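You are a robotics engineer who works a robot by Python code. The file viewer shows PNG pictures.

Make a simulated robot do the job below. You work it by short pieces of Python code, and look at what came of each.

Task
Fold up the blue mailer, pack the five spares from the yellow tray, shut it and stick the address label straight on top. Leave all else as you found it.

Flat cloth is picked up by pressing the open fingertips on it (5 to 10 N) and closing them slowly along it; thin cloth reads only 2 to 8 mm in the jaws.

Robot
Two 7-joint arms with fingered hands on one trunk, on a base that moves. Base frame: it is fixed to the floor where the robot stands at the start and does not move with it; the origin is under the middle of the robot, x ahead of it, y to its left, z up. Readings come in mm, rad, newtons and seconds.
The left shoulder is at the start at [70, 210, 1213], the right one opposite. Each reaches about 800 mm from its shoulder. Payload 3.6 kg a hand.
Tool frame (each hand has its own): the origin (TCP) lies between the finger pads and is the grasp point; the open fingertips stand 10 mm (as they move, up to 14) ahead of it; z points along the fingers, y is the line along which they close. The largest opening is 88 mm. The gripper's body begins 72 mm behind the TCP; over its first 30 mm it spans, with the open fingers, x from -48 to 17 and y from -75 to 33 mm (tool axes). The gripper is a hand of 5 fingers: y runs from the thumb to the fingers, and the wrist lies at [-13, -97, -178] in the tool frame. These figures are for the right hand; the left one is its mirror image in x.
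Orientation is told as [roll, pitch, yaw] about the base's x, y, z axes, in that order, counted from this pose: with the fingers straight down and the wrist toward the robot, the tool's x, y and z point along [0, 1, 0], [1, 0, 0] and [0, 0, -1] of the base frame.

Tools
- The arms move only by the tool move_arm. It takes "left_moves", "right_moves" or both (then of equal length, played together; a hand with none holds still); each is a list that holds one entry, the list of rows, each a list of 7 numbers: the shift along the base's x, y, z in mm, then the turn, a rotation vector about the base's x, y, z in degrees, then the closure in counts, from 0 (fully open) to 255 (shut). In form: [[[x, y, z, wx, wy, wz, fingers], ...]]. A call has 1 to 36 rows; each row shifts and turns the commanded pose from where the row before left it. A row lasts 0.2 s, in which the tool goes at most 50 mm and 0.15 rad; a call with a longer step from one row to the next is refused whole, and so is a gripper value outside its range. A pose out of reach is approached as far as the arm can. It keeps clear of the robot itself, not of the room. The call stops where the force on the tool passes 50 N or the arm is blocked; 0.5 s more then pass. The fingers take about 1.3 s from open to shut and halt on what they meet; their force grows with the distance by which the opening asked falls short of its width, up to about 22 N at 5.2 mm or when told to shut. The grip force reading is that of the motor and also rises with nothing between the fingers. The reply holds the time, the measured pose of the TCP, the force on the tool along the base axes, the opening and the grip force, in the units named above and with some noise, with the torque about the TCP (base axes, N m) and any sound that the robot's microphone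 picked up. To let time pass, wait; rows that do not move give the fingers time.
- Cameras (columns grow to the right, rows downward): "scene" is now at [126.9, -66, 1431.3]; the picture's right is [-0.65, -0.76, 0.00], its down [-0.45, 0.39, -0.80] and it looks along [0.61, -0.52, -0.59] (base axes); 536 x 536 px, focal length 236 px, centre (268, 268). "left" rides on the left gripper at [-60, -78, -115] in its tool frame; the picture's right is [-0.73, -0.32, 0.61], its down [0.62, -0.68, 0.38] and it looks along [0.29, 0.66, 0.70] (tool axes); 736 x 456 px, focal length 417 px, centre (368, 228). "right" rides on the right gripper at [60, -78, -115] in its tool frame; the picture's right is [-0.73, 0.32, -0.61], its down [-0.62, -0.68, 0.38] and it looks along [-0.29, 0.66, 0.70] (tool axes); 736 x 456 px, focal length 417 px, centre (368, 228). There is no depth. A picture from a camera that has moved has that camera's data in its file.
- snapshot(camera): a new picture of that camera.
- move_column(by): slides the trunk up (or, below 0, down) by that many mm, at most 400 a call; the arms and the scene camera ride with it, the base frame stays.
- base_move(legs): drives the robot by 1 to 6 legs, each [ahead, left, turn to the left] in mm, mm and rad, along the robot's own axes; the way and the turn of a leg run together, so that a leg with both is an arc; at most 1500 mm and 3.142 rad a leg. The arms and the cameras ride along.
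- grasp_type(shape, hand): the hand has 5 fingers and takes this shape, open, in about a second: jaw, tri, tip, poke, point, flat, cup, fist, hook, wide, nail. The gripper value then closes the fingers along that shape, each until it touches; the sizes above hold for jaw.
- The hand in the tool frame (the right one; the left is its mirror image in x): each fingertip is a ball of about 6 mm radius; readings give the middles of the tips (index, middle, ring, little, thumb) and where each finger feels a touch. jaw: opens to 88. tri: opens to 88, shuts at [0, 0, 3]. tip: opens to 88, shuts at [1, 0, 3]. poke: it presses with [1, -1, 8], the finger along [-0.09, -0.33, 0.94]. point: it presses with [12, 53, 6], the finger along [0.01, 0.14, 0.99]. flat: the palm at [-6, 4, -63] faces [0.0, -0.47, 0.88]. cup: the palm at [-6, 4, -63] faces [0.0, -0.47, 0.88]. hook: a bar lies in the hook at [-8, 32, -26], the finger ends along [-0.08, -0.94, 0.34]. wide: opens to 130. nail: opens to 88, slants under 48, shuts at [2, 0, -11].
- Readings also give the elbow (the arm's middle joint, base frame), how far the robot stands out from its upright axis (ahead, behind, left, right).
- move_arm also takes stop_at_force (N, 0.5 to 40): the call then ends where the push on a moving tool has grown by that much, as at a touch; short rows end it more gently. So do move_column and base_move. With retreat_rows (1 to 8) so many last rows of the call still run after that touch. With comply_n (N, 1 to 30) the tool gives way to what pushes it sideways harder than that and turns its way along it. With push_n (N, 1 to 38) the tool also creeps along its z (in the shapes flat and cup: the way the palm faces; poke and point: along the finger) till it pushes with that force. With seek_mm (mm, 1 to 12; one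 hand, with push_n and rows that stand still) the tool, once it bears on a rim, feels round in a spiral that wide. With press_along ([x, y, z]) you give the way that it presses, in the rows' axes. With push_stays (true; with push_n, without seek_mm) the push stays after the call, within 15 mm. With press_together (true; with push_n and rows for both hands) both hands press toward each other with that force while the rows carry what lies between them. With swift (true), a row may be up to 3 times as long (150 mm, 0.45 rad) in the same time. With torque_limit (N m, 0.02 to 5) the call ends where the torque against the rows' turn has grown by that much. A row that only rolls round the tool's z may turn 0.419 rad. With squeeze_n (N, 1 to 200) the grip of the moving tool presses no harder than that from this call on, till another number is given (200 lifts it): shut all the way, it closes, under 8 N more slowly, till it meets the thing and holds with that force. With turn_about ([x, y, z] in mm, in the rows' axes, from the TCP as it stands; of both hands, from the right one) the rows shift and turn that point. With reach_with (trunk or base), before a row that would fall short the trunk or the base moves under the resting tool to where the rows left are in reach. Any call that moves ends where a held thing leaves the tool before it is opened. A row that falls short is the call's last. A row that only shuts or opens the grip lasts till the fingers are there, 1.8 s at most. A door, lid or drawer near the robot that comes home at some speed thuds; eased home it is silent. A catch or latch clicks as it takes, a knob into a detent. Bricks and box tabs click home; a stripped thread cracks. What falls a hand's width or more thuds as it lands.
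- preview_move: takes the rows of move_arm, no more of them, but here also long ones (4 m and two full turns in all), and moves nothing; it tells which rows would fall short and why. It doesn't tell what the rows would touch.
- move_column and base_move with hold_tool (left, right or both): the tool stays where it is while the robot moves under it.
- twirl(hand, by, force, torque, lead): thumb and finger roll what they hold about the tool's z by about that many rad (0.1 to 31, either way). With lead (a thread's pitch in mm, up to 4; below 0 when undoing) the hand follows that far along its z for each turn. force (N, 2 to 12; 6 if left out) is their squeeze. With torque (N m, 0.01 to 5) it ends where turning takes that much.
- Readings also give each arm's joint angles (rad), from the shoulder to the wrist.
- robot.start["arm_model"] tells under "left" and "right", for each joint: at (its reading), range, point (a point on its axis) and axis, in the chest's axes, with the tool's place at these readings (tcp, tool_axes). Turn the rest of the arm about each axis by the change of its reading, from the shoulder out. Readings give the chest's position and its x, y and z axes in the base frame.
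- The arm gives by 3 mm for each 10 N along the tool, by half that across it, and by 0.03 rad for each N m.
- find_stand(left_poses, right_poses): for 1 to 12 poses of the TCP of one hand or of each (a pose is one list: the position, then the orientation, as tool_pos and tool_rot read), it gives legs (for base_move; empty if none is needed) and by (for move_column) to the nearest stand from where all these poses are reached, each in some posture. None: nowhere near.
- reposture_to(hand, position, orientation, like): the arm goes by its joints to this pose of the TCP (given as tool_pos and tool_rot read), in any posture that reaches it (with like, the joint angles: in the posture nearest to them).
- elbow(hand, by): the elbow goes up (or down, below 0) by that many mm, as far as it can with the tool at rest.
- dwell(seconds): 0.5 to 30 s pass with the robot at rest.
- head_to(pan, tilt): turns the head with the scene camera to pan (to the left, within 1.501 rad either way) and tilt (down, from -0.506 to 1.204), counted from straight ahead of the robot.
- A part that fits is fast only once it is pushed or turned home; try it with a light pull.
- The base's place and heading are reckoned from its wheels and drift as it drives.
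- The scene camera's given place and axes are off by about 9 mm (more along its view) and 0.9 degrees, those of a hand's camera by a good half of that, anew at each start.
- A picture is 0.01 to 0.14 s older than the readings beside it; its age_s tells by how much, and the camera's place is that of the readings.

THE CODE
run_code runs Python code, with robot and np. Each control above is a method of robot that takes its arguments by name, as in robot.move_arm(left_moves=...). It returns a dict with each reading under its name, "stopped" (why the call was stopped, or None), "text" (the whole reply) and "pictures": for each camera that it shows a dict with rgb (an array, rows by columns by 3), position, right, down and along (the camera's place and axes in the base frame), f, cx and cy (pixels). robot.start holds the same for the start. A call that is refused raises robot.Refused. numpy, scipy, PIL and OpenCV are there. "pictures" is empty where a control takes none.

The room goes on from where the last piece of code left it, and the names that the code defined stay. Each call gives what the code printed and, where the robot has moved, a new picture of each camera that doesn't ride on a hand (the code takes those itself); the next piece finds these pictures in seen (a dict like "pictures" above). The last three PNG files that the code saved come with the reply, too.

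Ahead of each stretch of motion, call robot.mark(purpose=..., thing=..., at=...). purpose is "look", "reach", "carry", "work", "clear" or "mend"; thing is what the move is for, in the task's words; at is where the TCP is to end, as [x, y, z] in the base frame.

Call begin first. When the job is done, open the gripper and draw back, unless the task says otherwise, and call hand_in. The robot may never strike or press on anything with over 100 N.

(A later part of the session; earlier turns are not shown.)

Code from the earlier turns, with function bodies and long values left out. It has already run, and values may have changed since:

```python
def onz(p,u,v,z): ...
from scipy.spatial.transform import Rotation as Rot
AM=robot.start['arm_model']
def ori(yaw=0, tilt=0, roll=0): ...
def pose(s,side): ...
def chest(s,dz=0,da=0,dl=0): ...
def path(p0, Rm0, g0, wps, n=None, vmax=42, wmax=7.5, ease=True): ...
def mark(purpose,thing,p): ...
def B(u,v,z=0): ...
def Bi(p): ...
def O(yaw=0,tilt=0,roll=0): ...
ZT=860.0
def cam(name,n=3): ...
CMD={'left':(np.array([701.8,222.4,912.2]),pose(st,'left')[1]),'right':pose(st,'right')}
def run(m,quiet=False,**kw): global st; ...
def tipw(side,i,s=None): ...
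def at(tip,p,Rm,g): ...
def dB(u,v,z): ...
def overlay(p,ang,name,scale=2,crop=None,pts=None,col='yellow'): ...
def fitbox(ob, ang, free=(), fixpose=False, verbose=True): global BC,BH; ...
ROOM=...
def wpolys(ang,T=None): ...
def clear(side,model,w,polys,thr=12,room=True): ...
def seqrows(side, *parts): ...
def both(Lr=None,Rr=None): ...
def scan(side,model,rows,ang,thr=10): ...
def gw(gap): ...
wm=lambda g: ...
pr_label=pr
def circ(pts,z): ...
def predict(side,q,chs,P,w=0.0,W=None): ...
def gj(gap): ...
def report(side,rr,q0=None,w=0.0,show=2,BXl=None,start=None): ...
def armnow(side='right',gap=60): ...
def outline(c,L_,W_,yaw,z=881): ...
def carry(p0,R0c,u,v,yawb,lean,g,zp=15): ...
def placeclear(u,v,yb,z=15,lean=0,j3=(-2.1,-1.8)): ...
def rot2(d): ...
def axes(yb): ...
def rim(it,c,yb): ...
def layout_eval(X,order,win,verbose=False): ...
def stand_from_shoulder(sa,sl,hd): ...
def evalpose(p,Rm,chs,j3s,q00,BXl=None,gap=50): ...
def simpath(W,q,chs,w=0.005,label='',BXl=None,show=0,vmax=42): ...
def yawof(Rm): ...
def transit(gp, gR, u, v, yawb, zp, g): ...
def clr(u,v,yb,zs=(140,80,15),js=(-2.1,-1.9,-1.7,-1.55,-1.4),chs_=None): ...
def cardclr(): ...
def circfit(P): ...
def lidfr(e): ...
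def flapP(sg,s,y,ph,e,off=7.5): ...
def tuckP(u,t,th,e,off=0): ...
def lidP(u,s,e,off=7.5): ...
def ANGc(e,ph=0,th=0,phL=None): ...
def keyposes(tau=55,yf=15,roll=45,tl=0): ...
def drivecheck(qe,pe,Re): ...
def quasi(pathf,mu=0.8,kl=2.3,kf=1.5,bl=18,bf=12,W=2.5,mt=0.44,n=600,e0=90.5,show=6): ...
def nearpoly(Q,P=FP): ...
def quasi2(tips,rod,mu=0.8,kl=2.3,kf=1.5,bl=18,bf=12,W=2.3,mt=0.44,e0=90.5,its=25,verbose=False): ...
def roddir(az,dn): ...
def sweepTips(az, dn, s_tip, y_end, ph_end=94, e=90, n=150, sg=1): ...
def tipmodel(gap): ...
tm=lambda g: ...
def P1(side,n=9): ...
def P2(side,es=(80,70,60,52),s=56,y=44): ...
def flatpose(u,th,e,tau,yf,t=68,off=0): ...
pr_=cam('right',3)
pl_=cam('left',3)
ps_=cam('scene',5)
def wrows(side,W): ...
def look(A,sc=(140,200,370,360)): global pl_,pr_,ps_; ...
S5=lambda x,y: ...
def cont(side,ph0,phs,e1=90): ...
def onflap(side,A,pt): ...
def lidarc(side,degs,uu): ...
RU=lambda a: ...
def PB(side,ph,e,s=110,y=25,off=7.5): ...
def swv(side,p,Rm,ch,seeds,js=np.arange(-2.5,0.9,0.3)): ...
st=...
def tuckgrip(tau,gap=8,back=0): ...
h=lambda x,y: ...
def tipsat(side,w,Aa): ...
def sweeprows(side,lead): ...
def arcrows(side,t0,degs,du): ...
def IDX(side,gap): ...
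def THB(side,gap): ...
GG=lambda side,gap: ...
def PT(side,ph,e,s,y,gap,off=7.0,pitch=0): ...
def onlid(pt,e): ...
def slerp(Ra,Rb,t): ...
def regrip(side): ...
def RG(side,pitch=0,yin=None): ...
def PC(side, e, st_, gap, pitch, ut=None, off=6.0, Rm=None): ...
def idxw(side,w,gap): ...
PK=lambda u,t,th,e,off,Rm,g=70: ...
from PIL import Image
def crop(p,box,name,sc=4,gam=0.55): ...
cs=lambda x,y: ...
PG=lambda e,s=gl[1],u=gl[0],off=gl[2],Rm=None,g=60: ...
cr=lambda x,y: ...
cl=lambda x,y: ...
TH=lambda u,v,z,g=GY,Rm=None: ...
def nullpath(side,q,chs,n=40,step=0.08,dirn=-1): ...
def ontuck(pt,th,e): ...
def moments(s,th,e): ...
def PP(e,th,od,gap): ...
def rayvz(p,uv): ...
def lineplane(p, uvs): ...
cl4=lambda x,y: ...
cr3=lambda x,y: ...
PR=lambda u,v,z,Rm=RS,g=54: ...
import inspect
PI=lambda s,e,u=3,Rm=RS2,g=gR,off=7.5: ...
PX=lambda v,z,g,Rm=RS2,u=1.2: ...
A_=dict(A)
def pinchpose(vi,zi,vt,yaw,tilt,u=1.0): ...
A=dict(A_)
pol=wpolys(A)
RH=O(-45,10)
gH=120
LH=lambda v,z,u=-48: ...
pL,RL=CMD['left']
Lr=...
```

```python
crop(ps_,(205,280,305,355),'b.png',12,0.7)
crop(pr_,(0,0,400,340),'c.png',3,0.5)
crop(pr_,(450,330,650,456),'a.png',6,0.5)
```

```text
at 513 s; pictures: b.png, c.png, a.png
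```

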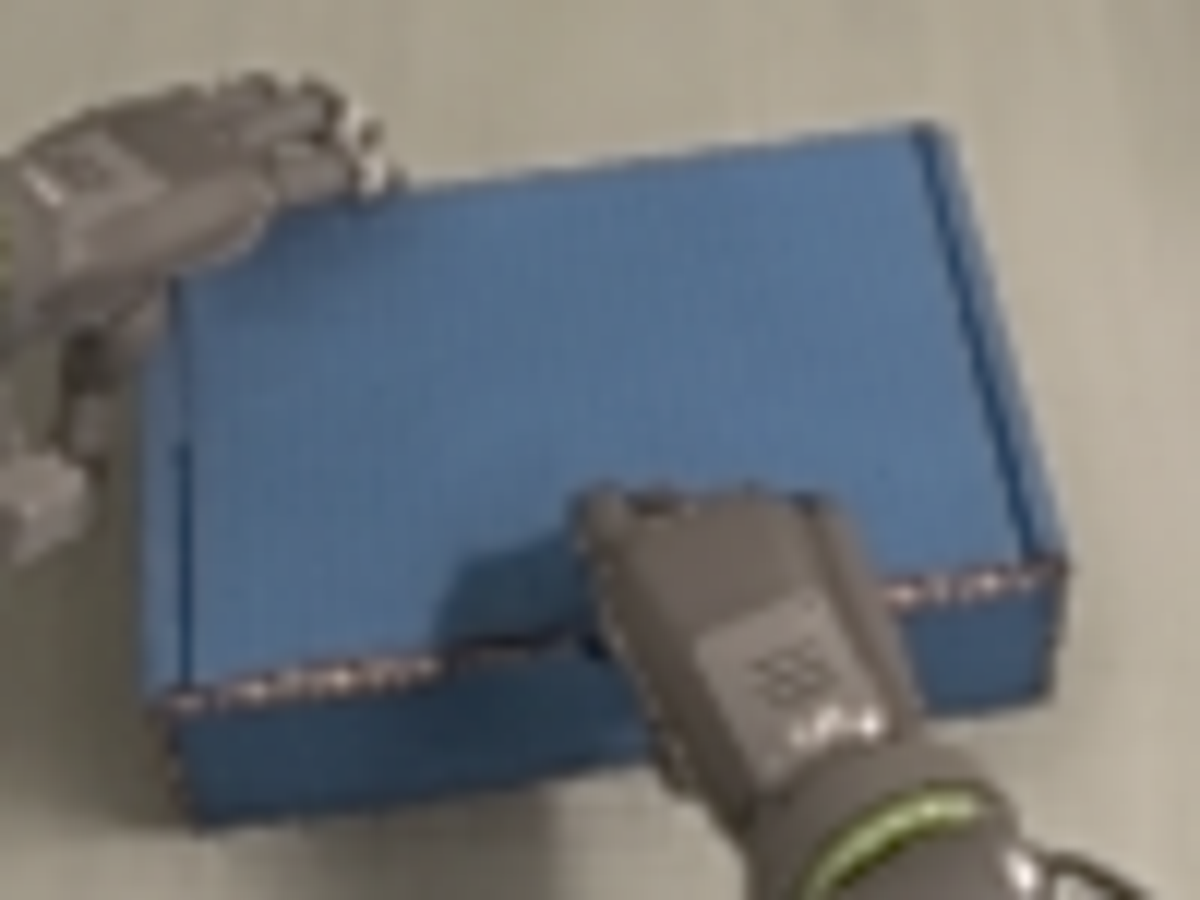

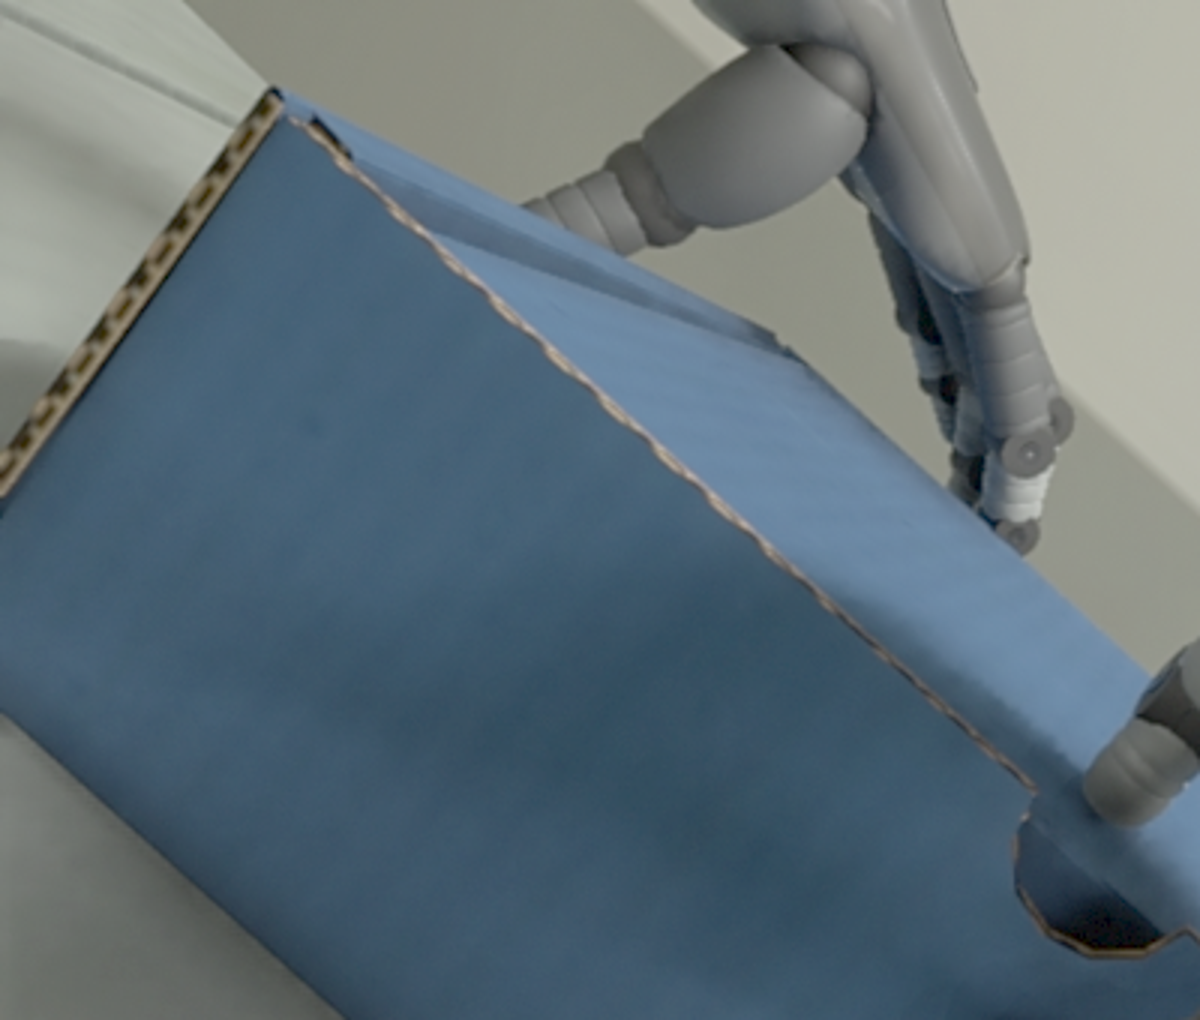

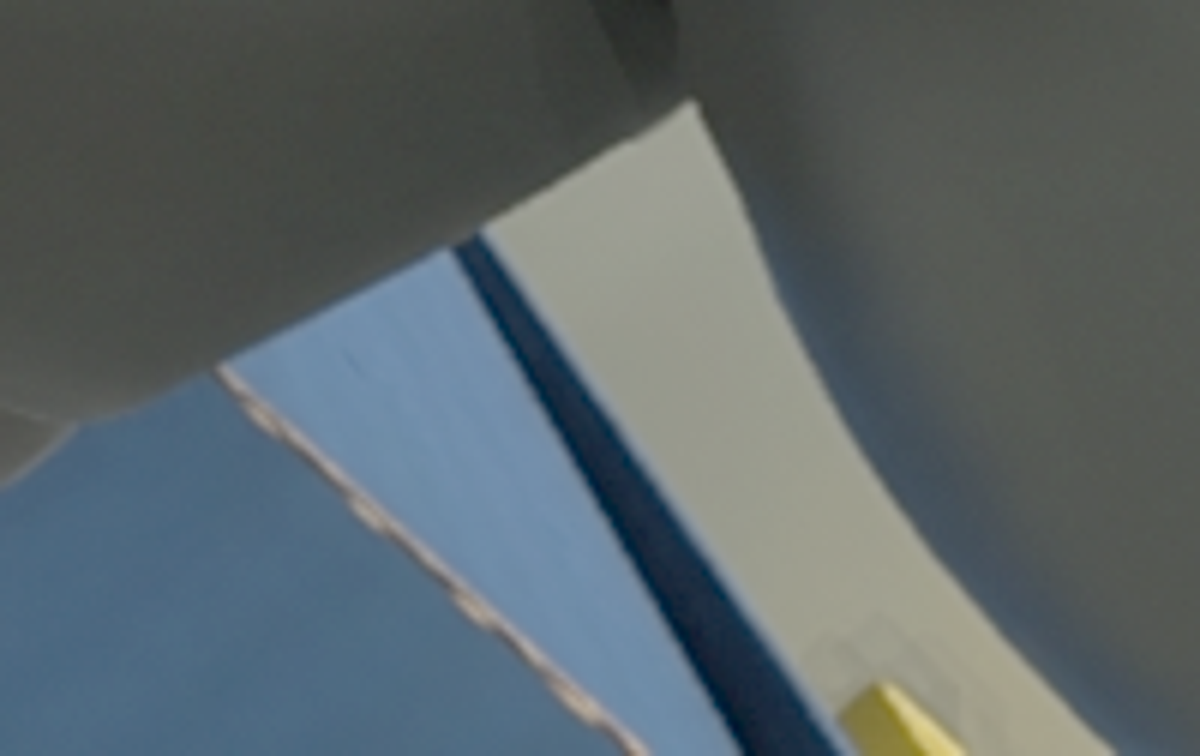

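```python
f12=lambda x,y:(205+x/12,280+y/12); f10=lambda x,y:(205+x/10,280+y/10)
def dep(f,a,b,c,d):
    P=[onz(ps_,*f(*x),ZT+77) for x in (a,b,c,d)]
    t=(P[1]-P[0]); t/=np.linalg.norm(t); n=np.array([-t[1],t[0],0])
    print([np.round(x) for x in P],'depth',[(x-P[0])@n for x in P[2:]],'yaw',np.degrees(np.arctan2(t[0],-t[1])))
dep(f10,(170,540),(865,472),(165,145),(785,92))
dep(f12,(180,702),(1040,573),(410,187),(915,126))
```

```text
[array([666., 261., 937.]), array([688.,  43., 937.]), array([822., 283., 937.]), array([846.,  60., 937.])] depth [np.float64(158.07997919226634), np.float64(158.4585691813265)] yaw 5.963545513797556
[array([650., 265., 937.]), array([686.,  43., 937.]), array([817., 220., 937.]), array([840.,  68., 937.])] depth [np.float64(157.24380910166008), np.float64(155.57861789605224)] yaw 9.194327549052941
at 513 s; pictures: none, as the robot has not moved
```

```python
c3=lambda x,y:(x/3,y/3)
ob=[(pr_,(-120.5,-77,77),c3(272,88)),(pr_,('front',8),c3(292,120)),(pr_,(-11,-76,76),c3(1036,792)),(pr_,(11,-76,76),c3(1188,932)),(pr_,(-120,77,77),c3(772,330)),(pr_,(-109.5,83,77),c3(805,362))]
ob=ob[:5]+[(ps_,('front',0),f12(195,828)),(ps_,('front',1),f12(1046,698)),(ps_,('front',8),f12(163,708)),(ps_,('front',2),f12(1056,568))]
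A=fitbox(ob,A,free=())
tl=pose(st,'left'); tr=pose(st,'right')
a1=Bi(tl[0]+tl[1]@np.array(st['left_touch'][0])); a2=Bi(tr[0]+tr[1]@np.array(st['right_touch'][4])); print(a1,a2,a1-a2)
overlay(pr_,A,'r.png',2); overlay(pl_,A,'l.png',2)
for x,y in [(650,312),(795,0),(557,510)]: print(Bi(onz(pl_,x/2,y/2,ZT+77)))
for x,y in [(805,362),(1140,668)]: print(Bi(onz(pr_,x/3,y/3,ZT+77)))
```

```text
BC [743.6 165.9 860. ] BH 9.3 {'front': 90.2, 'back': 84.3, 'earBR': 90, 'earFR': 90, 'outR': 90, 'inR': 180, 'lid': 97.89999999999999, 'earBL': 90, 'earFL': 90, 'outL': 90, 'inL': 180, 'dustR': 90, 'dustL': 90, 'tuck': 84} res [-0.2 -4.9  2.6 -3.9  4.3 -0.4  4.5 -0.8  2.2 -1.9  1.7  2.3 -1.8  2.2  0.5 -0.5 -0.   0.4]
[-50.3  86.   77.1] [  9.7 -73.8  52. ] [-60.  159.8  25.2]
[-45.3  82.6  77. ]
[55.3 84.8 77. ]
[-92.   81.9  77. ]
[-103.5   57.2   77. ]
[-8.2 57.7 77. ]
at 513 s; pictures: r.png, l.png
```

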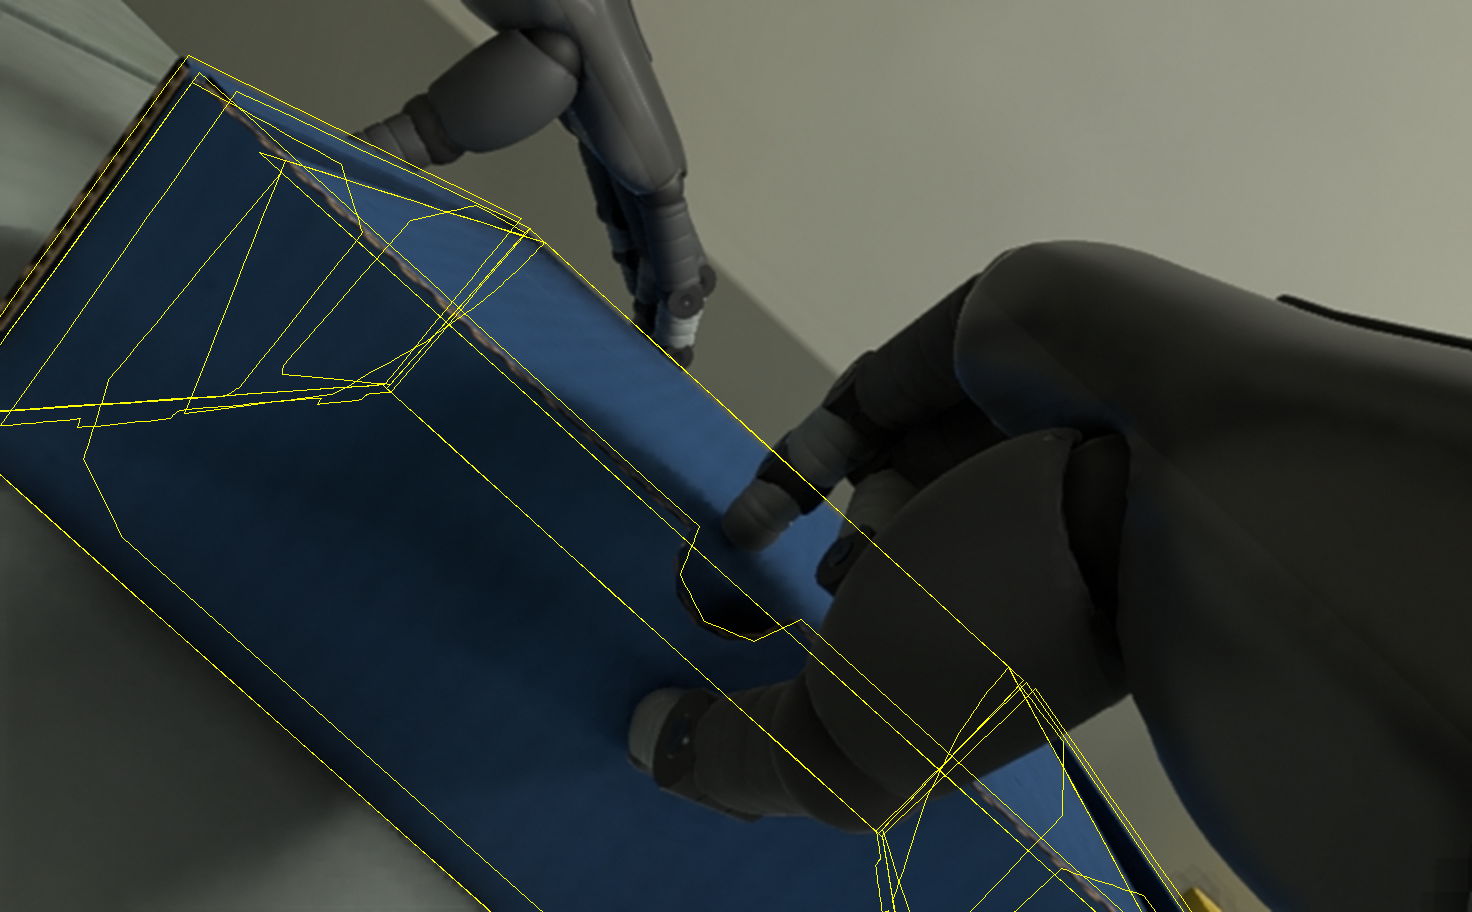

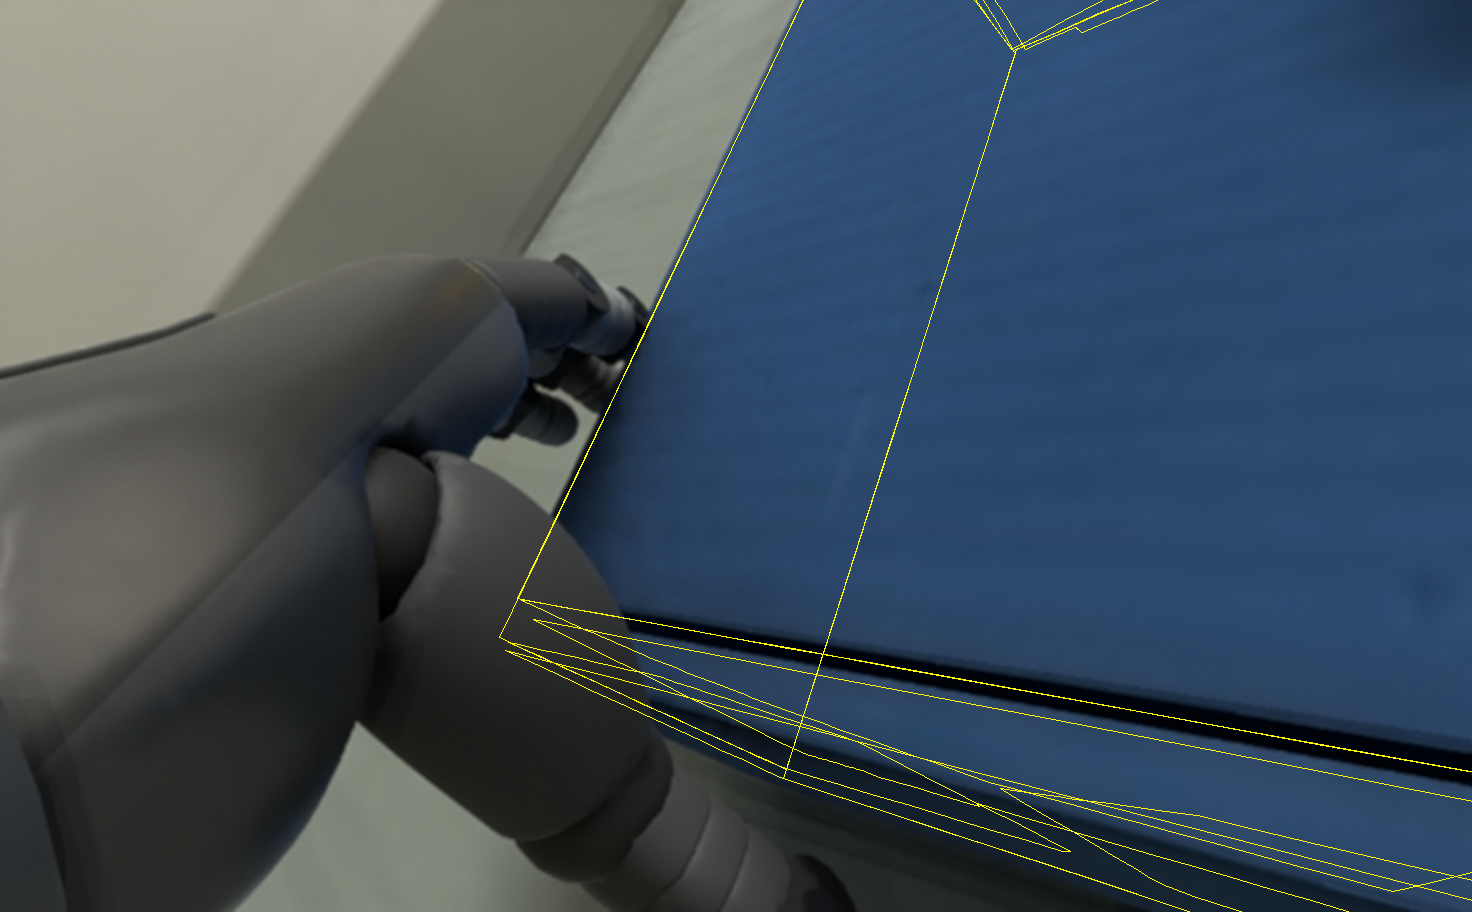

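```python
pL,RL=pose(st,'left'); CMD['left']=(pL,RL)
Lr=seqrows('left',([(pL+dB(3.5,-12,-1),RL,gw(gH))],dict(n=6,ease=False)))
mark('work','back wall of the blue mailer',pL+dB(3,-10,-1))
run(both(Lr,None),stop_at_force=8)
def tdist():
    tl=pose(st,'left'); tr=pose(st,'right')
    a1=[Bi(tl[0]+tl[1]@np.array(t)) for t in st.get('left_touch',[]) if t]; a2=[Bi(tr[0]+tr[1]@np.array(t)) for t in st.get('right_touch',[]) if t]; print(a1,a2)
tdist()
look(A); crop(ps_,(205,280,305,355),'s.png',12,0.7)
```

```text
cmd-meas left [-3.1 -0.2  1.2]
t 515.0 stopped: None
  left [773.1 265.4 907.1] yaw -38.2 tilt 10.4 roll -0.4 F [10.4  5.4  2.3] gap 120.8 gf 0.0 q [1.08, 0.44, -1.9, 0.88, -0.5, 0.12, 1.95]
  right [679.3 150.5 928.1] yaw 25.6 tilt 38.3 roll 0.0 F [-7.3 -3.3  3.4] gap 32.5 gf 4.9 q [0.06, -0.02, -0.46, 1.31, -0.19, -0.06, 0.21]
  > left_touch: [[-6.0, 62.5, -18.1], -, -, -, -]
  > right_touch: [[2.1, 19.6, 9.2], -, -, -, [-2.6, -21.4, 4.9]]
  > left joints allow a turn about the tool's z of: [0.349, -1.92]
  > stops so far: 1, the hardest at 52 N
[array([-46.6,  80.2,  76.3])] [array([ -3.1, -46.3,  73. ]), array([ 11.2, -78.4,  51. ])]
at 515 s; pictures: scene, r.png, l.png, s.png
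```

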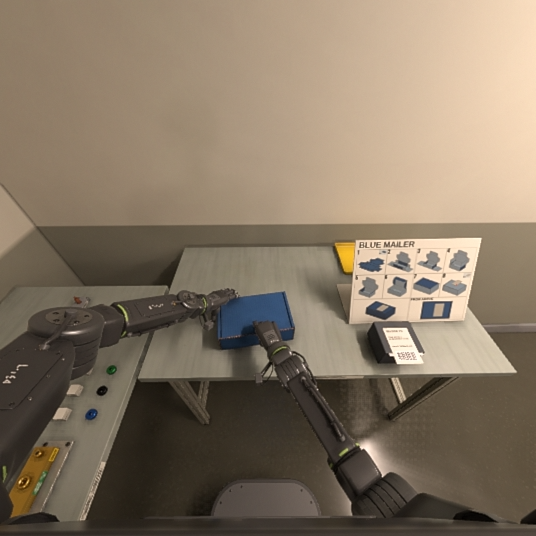

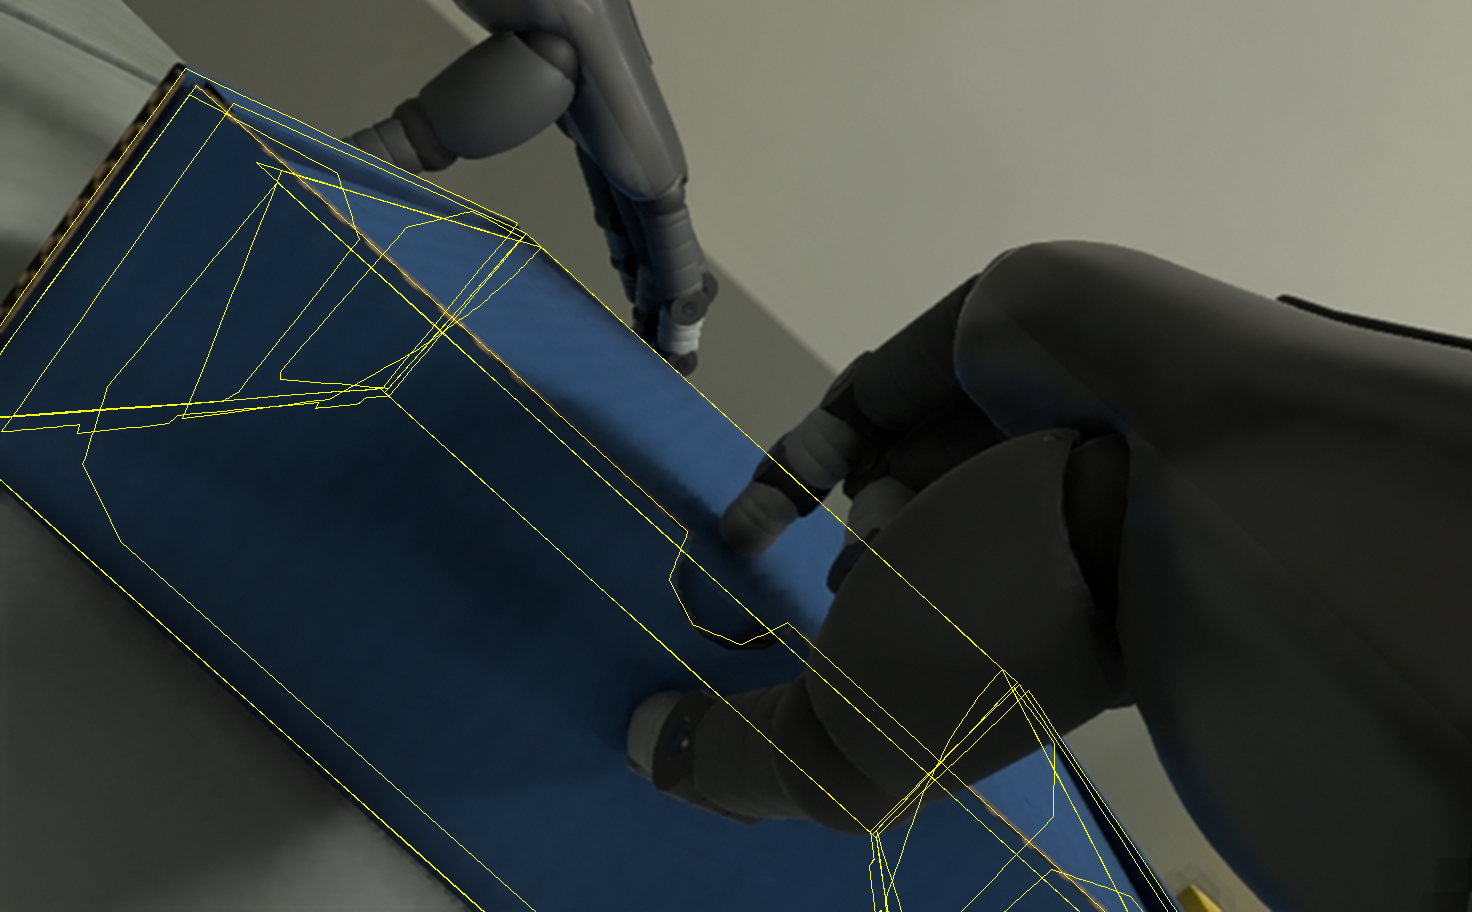

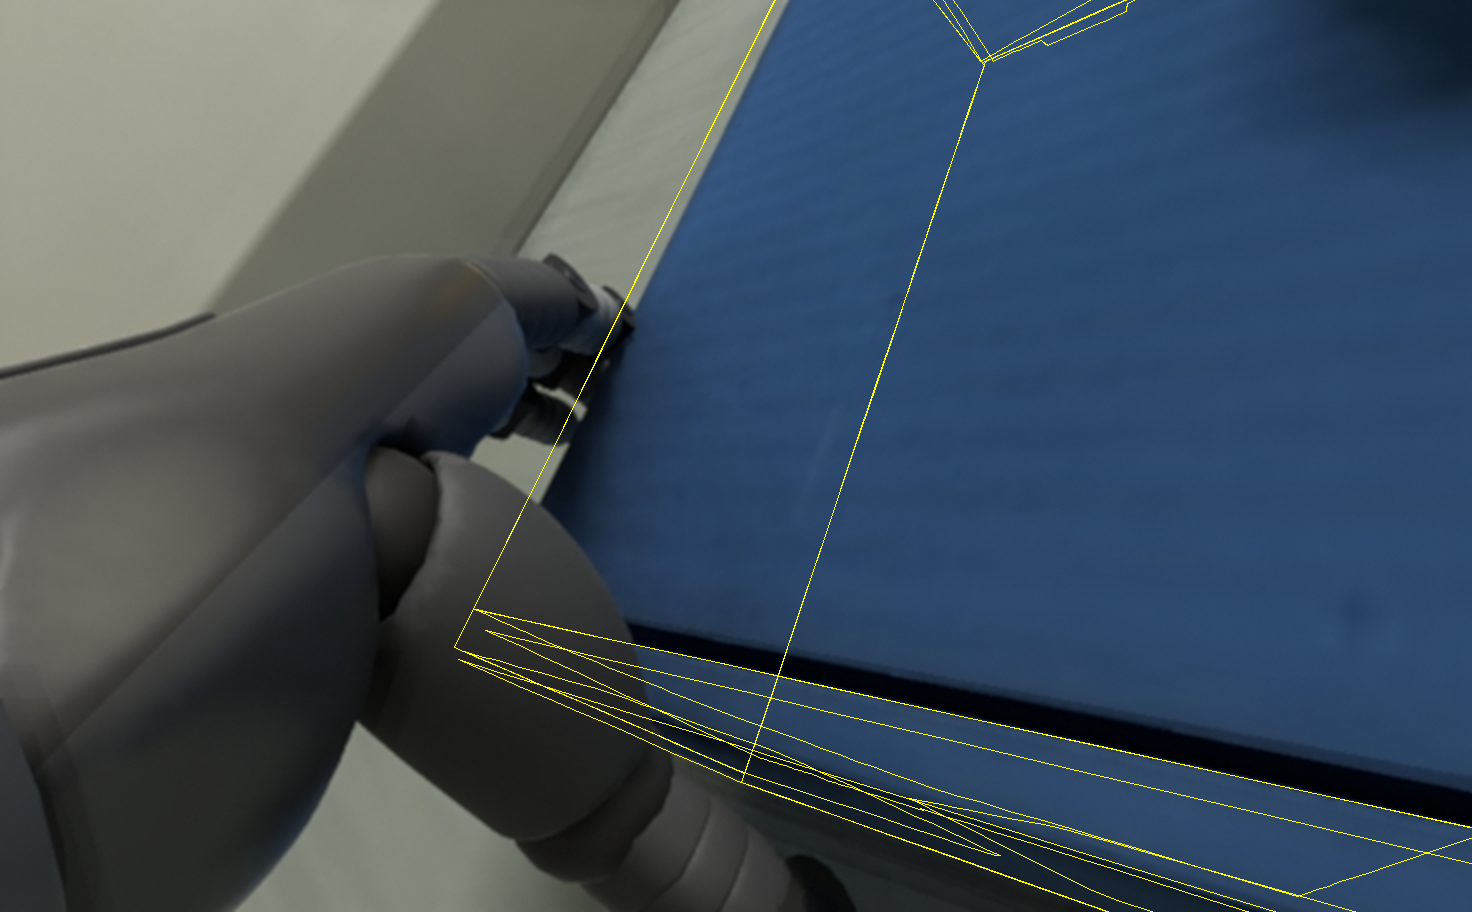

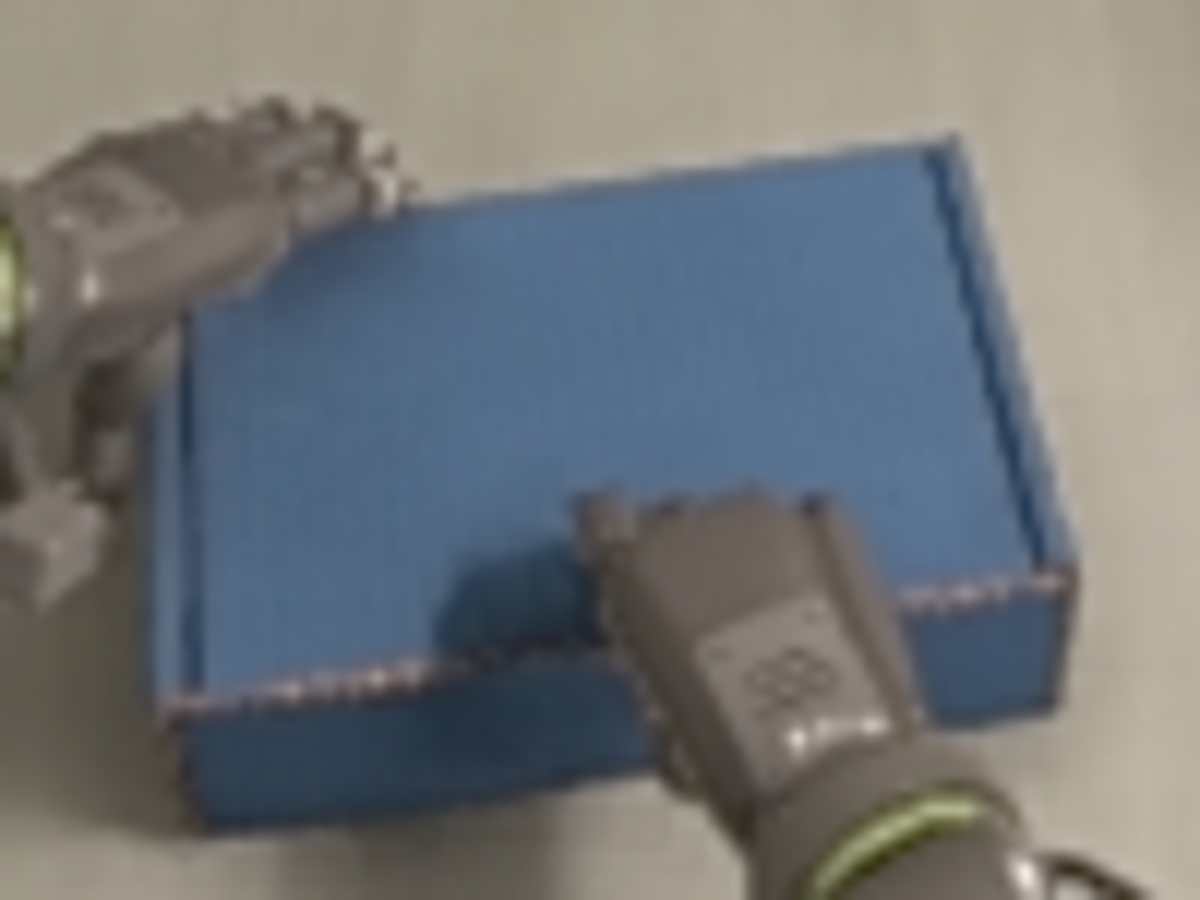

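```python
dep(f12,(180,706),(1050,583),(425,207),(925,145))
crop(pr_,(150,50,450,340),'c.png',4,0.5)
```

```text
[array([649., 265., 937.]), array([683.,  40., 937.]), array([809., 215., 937.]), array([832.,  66., 937.])] depth [np.float64(150.93384603284872), np.float64(151.20833973239357)] yaw 8.628199788762144
at 515 s; pictures: c.png
```

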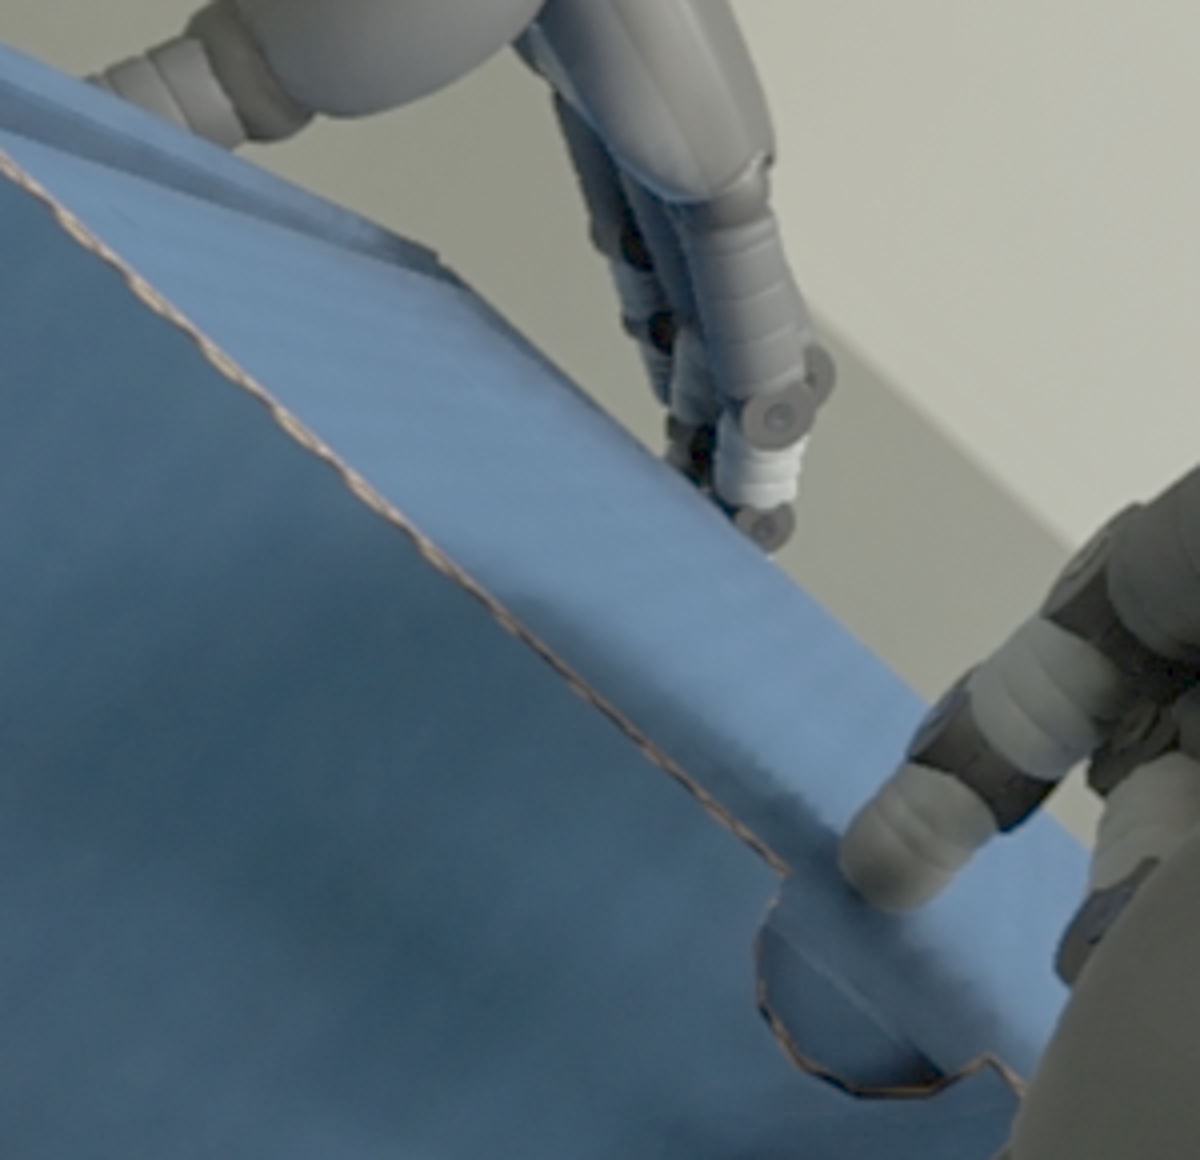

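```python
crop(ps_,(355,310,435,372),'a.png',14,0.9)
crop(ps_,(345,232,490,328),'b.png',9,0.9)
Image.fromarray(pr_label['rgb']).resize((1472,912),Image.BICUBIC).save('c.png')
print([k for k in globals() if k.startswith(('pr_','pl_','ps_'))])
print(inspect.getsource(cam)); print(ROOM.keys())
```

```text
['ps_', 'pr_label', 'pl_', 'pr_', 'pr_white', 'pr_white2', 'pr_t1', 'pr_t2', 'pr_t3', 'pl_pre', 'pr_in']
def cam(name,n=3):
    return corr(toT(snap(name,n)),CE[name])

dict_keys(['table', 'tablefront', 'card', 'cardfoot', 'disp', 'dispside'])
at 515 s; pictures: a.png, b.png, c.png
```

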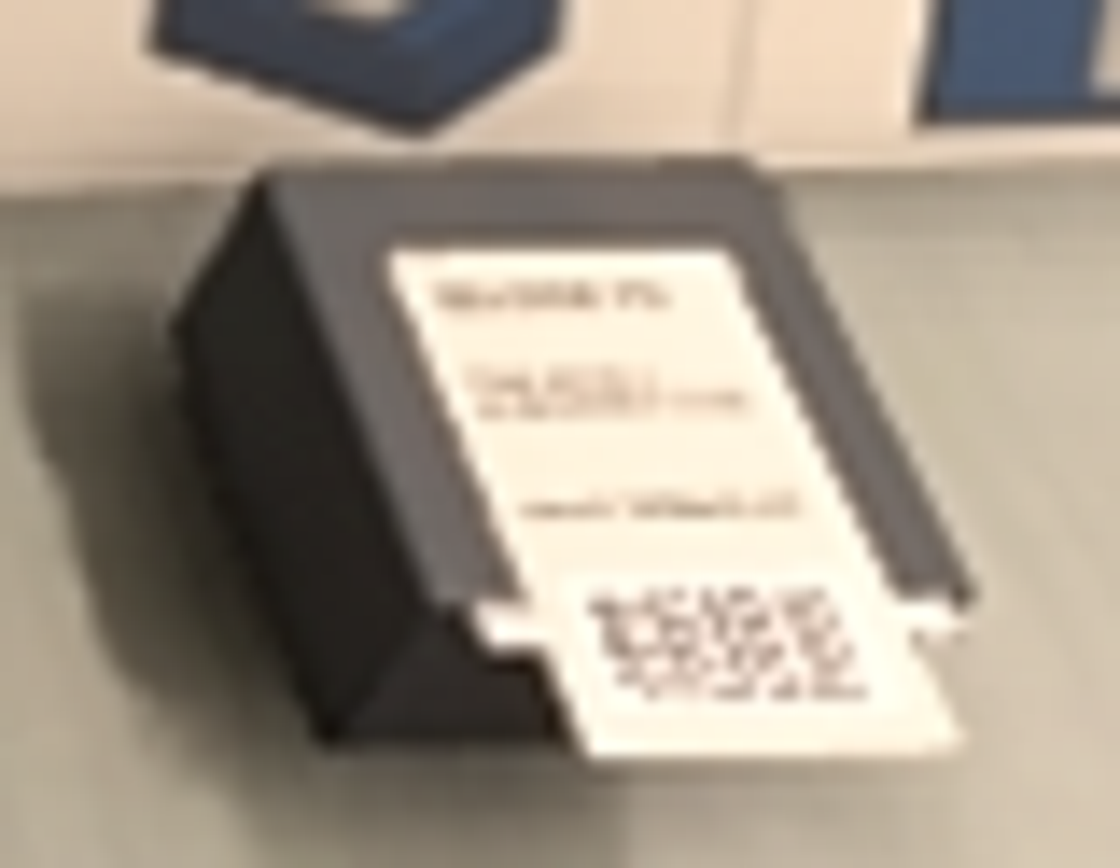

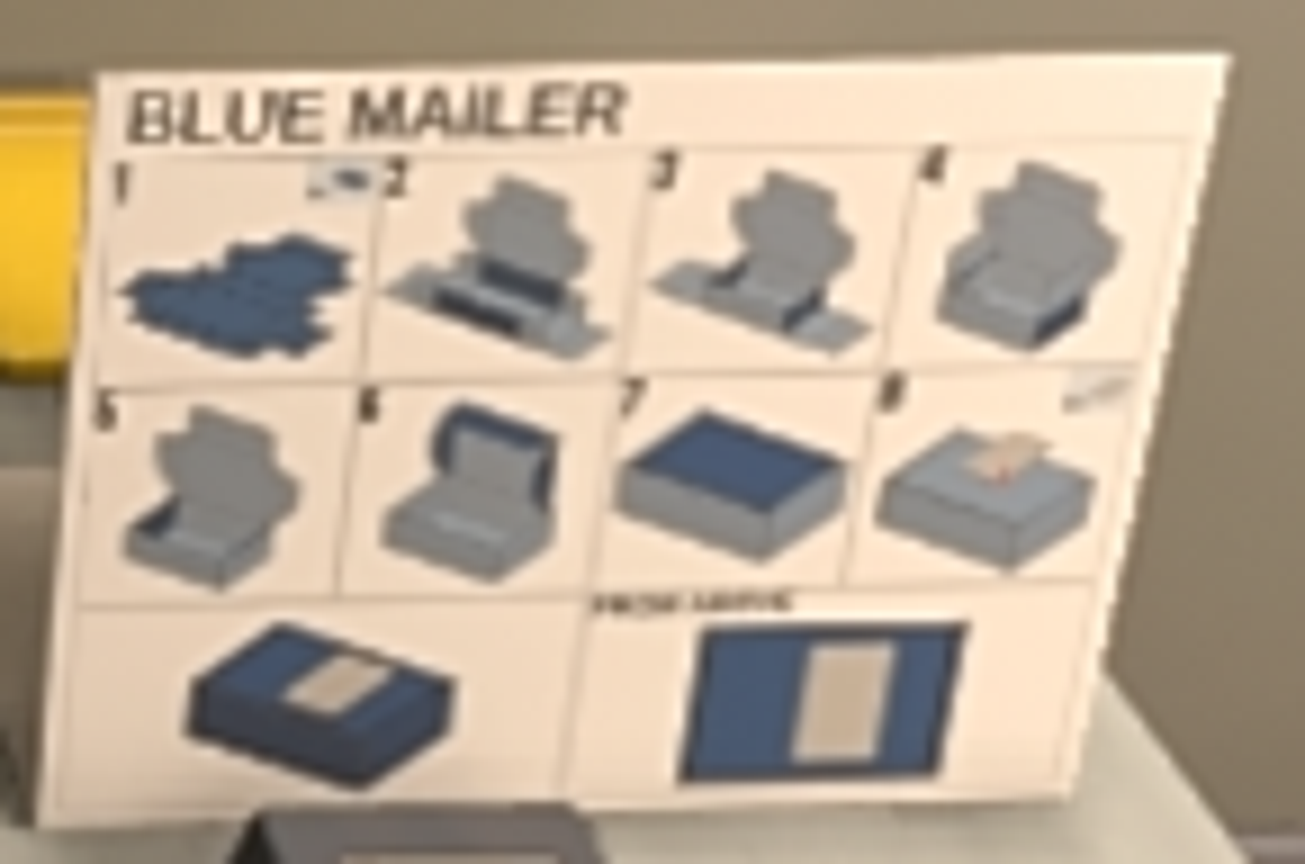

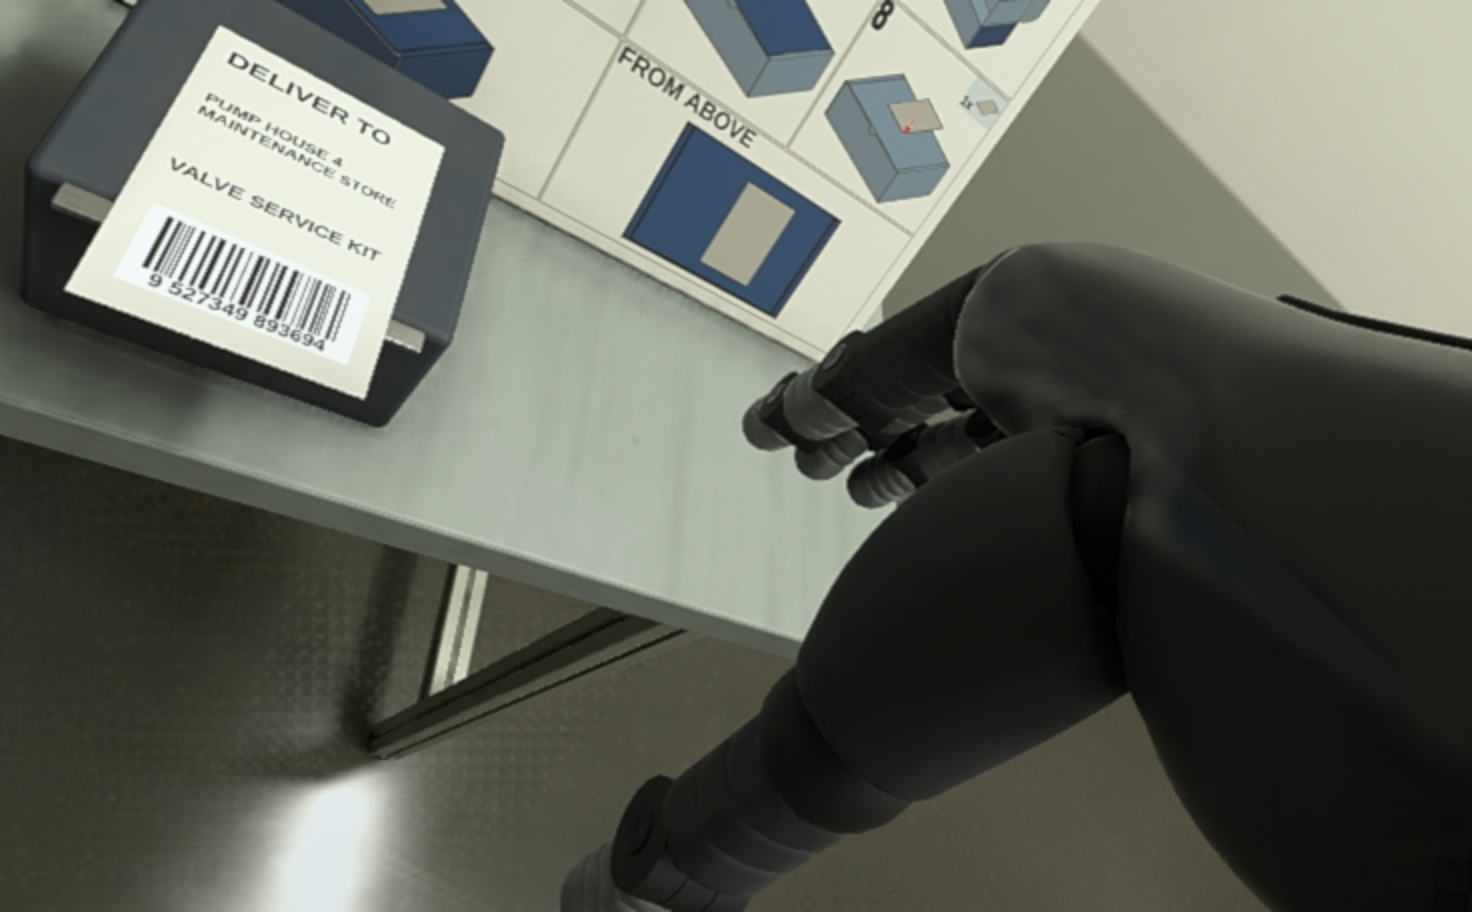

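```python
f14=lambda x,y:(355+x/14,310+y/14)
LC=[onz(ps_,*f14(*x),934) for x in [(385,249),(728,249),(968,755),(590,757)]]
print(np.round(LC,1), np.linalg.norm(LC[0]-LC[1]),np.linalg.norm(LC[1]-LC[2]),np.linalg.norm(LC[2]-LC[3]),np.linalg.norm(LC[3]-LC[0]))
print(st['trunk travel left (down, up)'],st['chest position'],AM['right']['range'])
```

```text
[[ 686.4 -249.   934. ]
 [ 686.  -327.7  934. ]
 [ 569.3 -327.2  934. ]
 [ 569.4 -249.7  934. ]] 78.74929812002055 116.66557298166859 77.49072836769825 117.02241432195069
[-935.0, 5.0] [190.8, 55.6, 1398.9] [[-1.15192, 2.96706], [-0.40143, 2.56563], [-2.56563, 2.56563], [0.03491, 2.51327], [-2.86234, 2.86234], [-1.41372, 1.41372], [-3.00197, 3.00197]]
at 515 s; pictures: none, as the robot has not moved
```

```python
ob=[(ps_,('front',0),f12(197,830)),(ps_,('front',1),f12(1056,708)),(ps_,('front',8),f12(168,712)),(ps_,('front',2),f12(1068,578)),(ps_,(120.5,77,77),f12(958,137))]
A['back']=90; A['lid']=92; A['tuck']=88; HG=np.array([0,76,76.]); A=fitbox(ob,A)
RZ=lambda d:Rot.from_euler('z',d,degrees=True).as_matrix()
def simpath(side,q,chs,wps,start):
    p_,R_=start; ps,Rs,gs=path(p_,R_,0,[(w[0],w[1],0) for w in wps]); o=predict(side,q,chs,list(zip(ps,Rs)))
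    rg=np.array(AM[side]['range']); m=min(np.minimum(x[0]-rg[:,0],rg[:,1]-x[0]).min() for x in o); e=max(x[2] for x in o)
    return o[-1][0],m,e,o[-1][1][3]
for tilt in [70,78]:
  for dz in [0,-80,-140,-200,-260]:
    Rp=ori(0,tilt)@RZ(-5); Rl=O(0,76)@RZ(-5)
    pre=np.array([535,-288.4,940]); pin=np.array([579,-288.4,934]); pl=B(17,-48,101)
    cur=pose(st,'right')
    q1,m1,e1,el1=simpath('right',st['right_joint angles'],chest(st),[(cur[0]+[-35,0,35],cur[1]),(pre-[0,0,dz],Rp)],cur)
    chs=chest(st,dz)
    q2,m2,e2,el2=simpath('right',q1,chs,[(pin,Rp)],(pre,Rp))
    q3,m3,e3,el3=simpath('right',q2,chs,[(pin+[-20,0,50],Rp),(pl+[0,0,40],Rl),(pl,Rl)],(pin,Rp))
    print(tilt,dz,'m %.2f %.2f %.2f e %.0f %.0f %.0f'%(m1,m2,m3,e1,e2,e3),np.round(q2,1),np.round(el2),np.round(q3,1),np.round(el3))
```

```text
BC [742.9 163.3 860. ] BH 8.6 {'front': 90.2, 'back': 90, 'earBR': 90, 'earFR': 90, 'outR': 90, 'inR': 180, 'lid': 92, 'earBL': 90, 'earFL': 90, 'outL': 90, 'inL': 180, 'dustR': 90, 'dustL': 90, 'tuck': 88} res [ 2.3  1.6 -2.3  1.7  0.7 -1.5 -0.7 -0.  -0.  -0.7]
70 0 m 0.28 0.28 0.09 e 0 0 0 [-0.1  0.4  0.2  0.9 -0.1  1.1  0.4] [ 208. -198. 1115.] [ 0.3 -0.3 -0.   0.5 -0.2  1.1 -0.2] [ 323.    9. 1123.]
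70 -80 m 0.35 0.58 0.08 e 0 0 0 [-0.4  0.4  0.3  1.4 -0.   0.8  0.4] [ 145. -208. 1049.] [ 0.  -0.3 -0.1  1.2 -0.3  0.7 -0.1] [ 250.   18. 1030.]
70 -140 m 0.37 0.60 0.07 e 0 0 0 [-0.5  0.4  0.3  1.6 -0.   0.6  0.5] [ 119. -219. 1003.] [-0.1 -0.3 -0.2  1.5 -0.3  0.5 -0.1] [229.  23. 970.]
70 -200 m 0.26 0.52 0.06 e 0 0 0 [-0.6  0.5  0.4  1.9  0.   0.5  0.5] [ 102. -234.  959.] [-0.1 -0.3 -0.2  1.7 -0.4  0.3 -0. ] [222.  25. 911.]
70 -260 m 0.13 0.43 0.07 e 0 0 0 [-0.6  0.5  0.5  2.   0.1  0.3  0.6] [  93. -251.  916.] [-0.1 -0.3 -0.3  1.9 -0.5  0.1  0.1] [229.  25. 851.]
78 0 m 0.03 0.00 0.09 e 0 6 0 [ 0.   0.4  0.2  0.5 -0.1  1.4  0.3] [ 259. -196. 1116.] [ 0.3 -0.3 -0.   0.5 -0.2  1.1 -0.2] [ 323.    9. 1123.]
78 -80 m 0.34 0.37 0.08 e 0 0 0 [-0.3  0.4  0.3  1.2 -0.   1.   0.4] [ 168. -199. 1039.] [ 0.  -0.3 -0.1  1.2 -0.3  0.7 -0.1] [ 250.   17. 1029.]
78 -140 m 0.36 0.56 0.07 e 0 0 0 [-0.4  0.4  0.3  1.5  0.   0.8  0.4] [ 136. -206.  990.] [-0.1 -0.3 -0.2  1.5 -0.3  0.5 -0.1] [229.  21. 969.]
78 -200 m 0.33 0.60 0.07 e 0 0 0 [-0.5  0.4  0.4  1.8  0.   0.7  0.5] [ 116. -216.  942.] [-0.1 -0.3 -0.2  1.7 -0.4  0.3 -0. ] [223.  24. 910.]
78 -260 m 0.20 0.52 0.08 e 0 0 0 [-0.5  0.5  0.5  1.9  0.1  0.5  0.5] [ 104. -230.  895.] [-0.1 -0.3 -0.3  1.9 -0.5  0.1  0. ] [229.  24. 850.]
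at 515 s; pictures: none, as the robot has not moved
```

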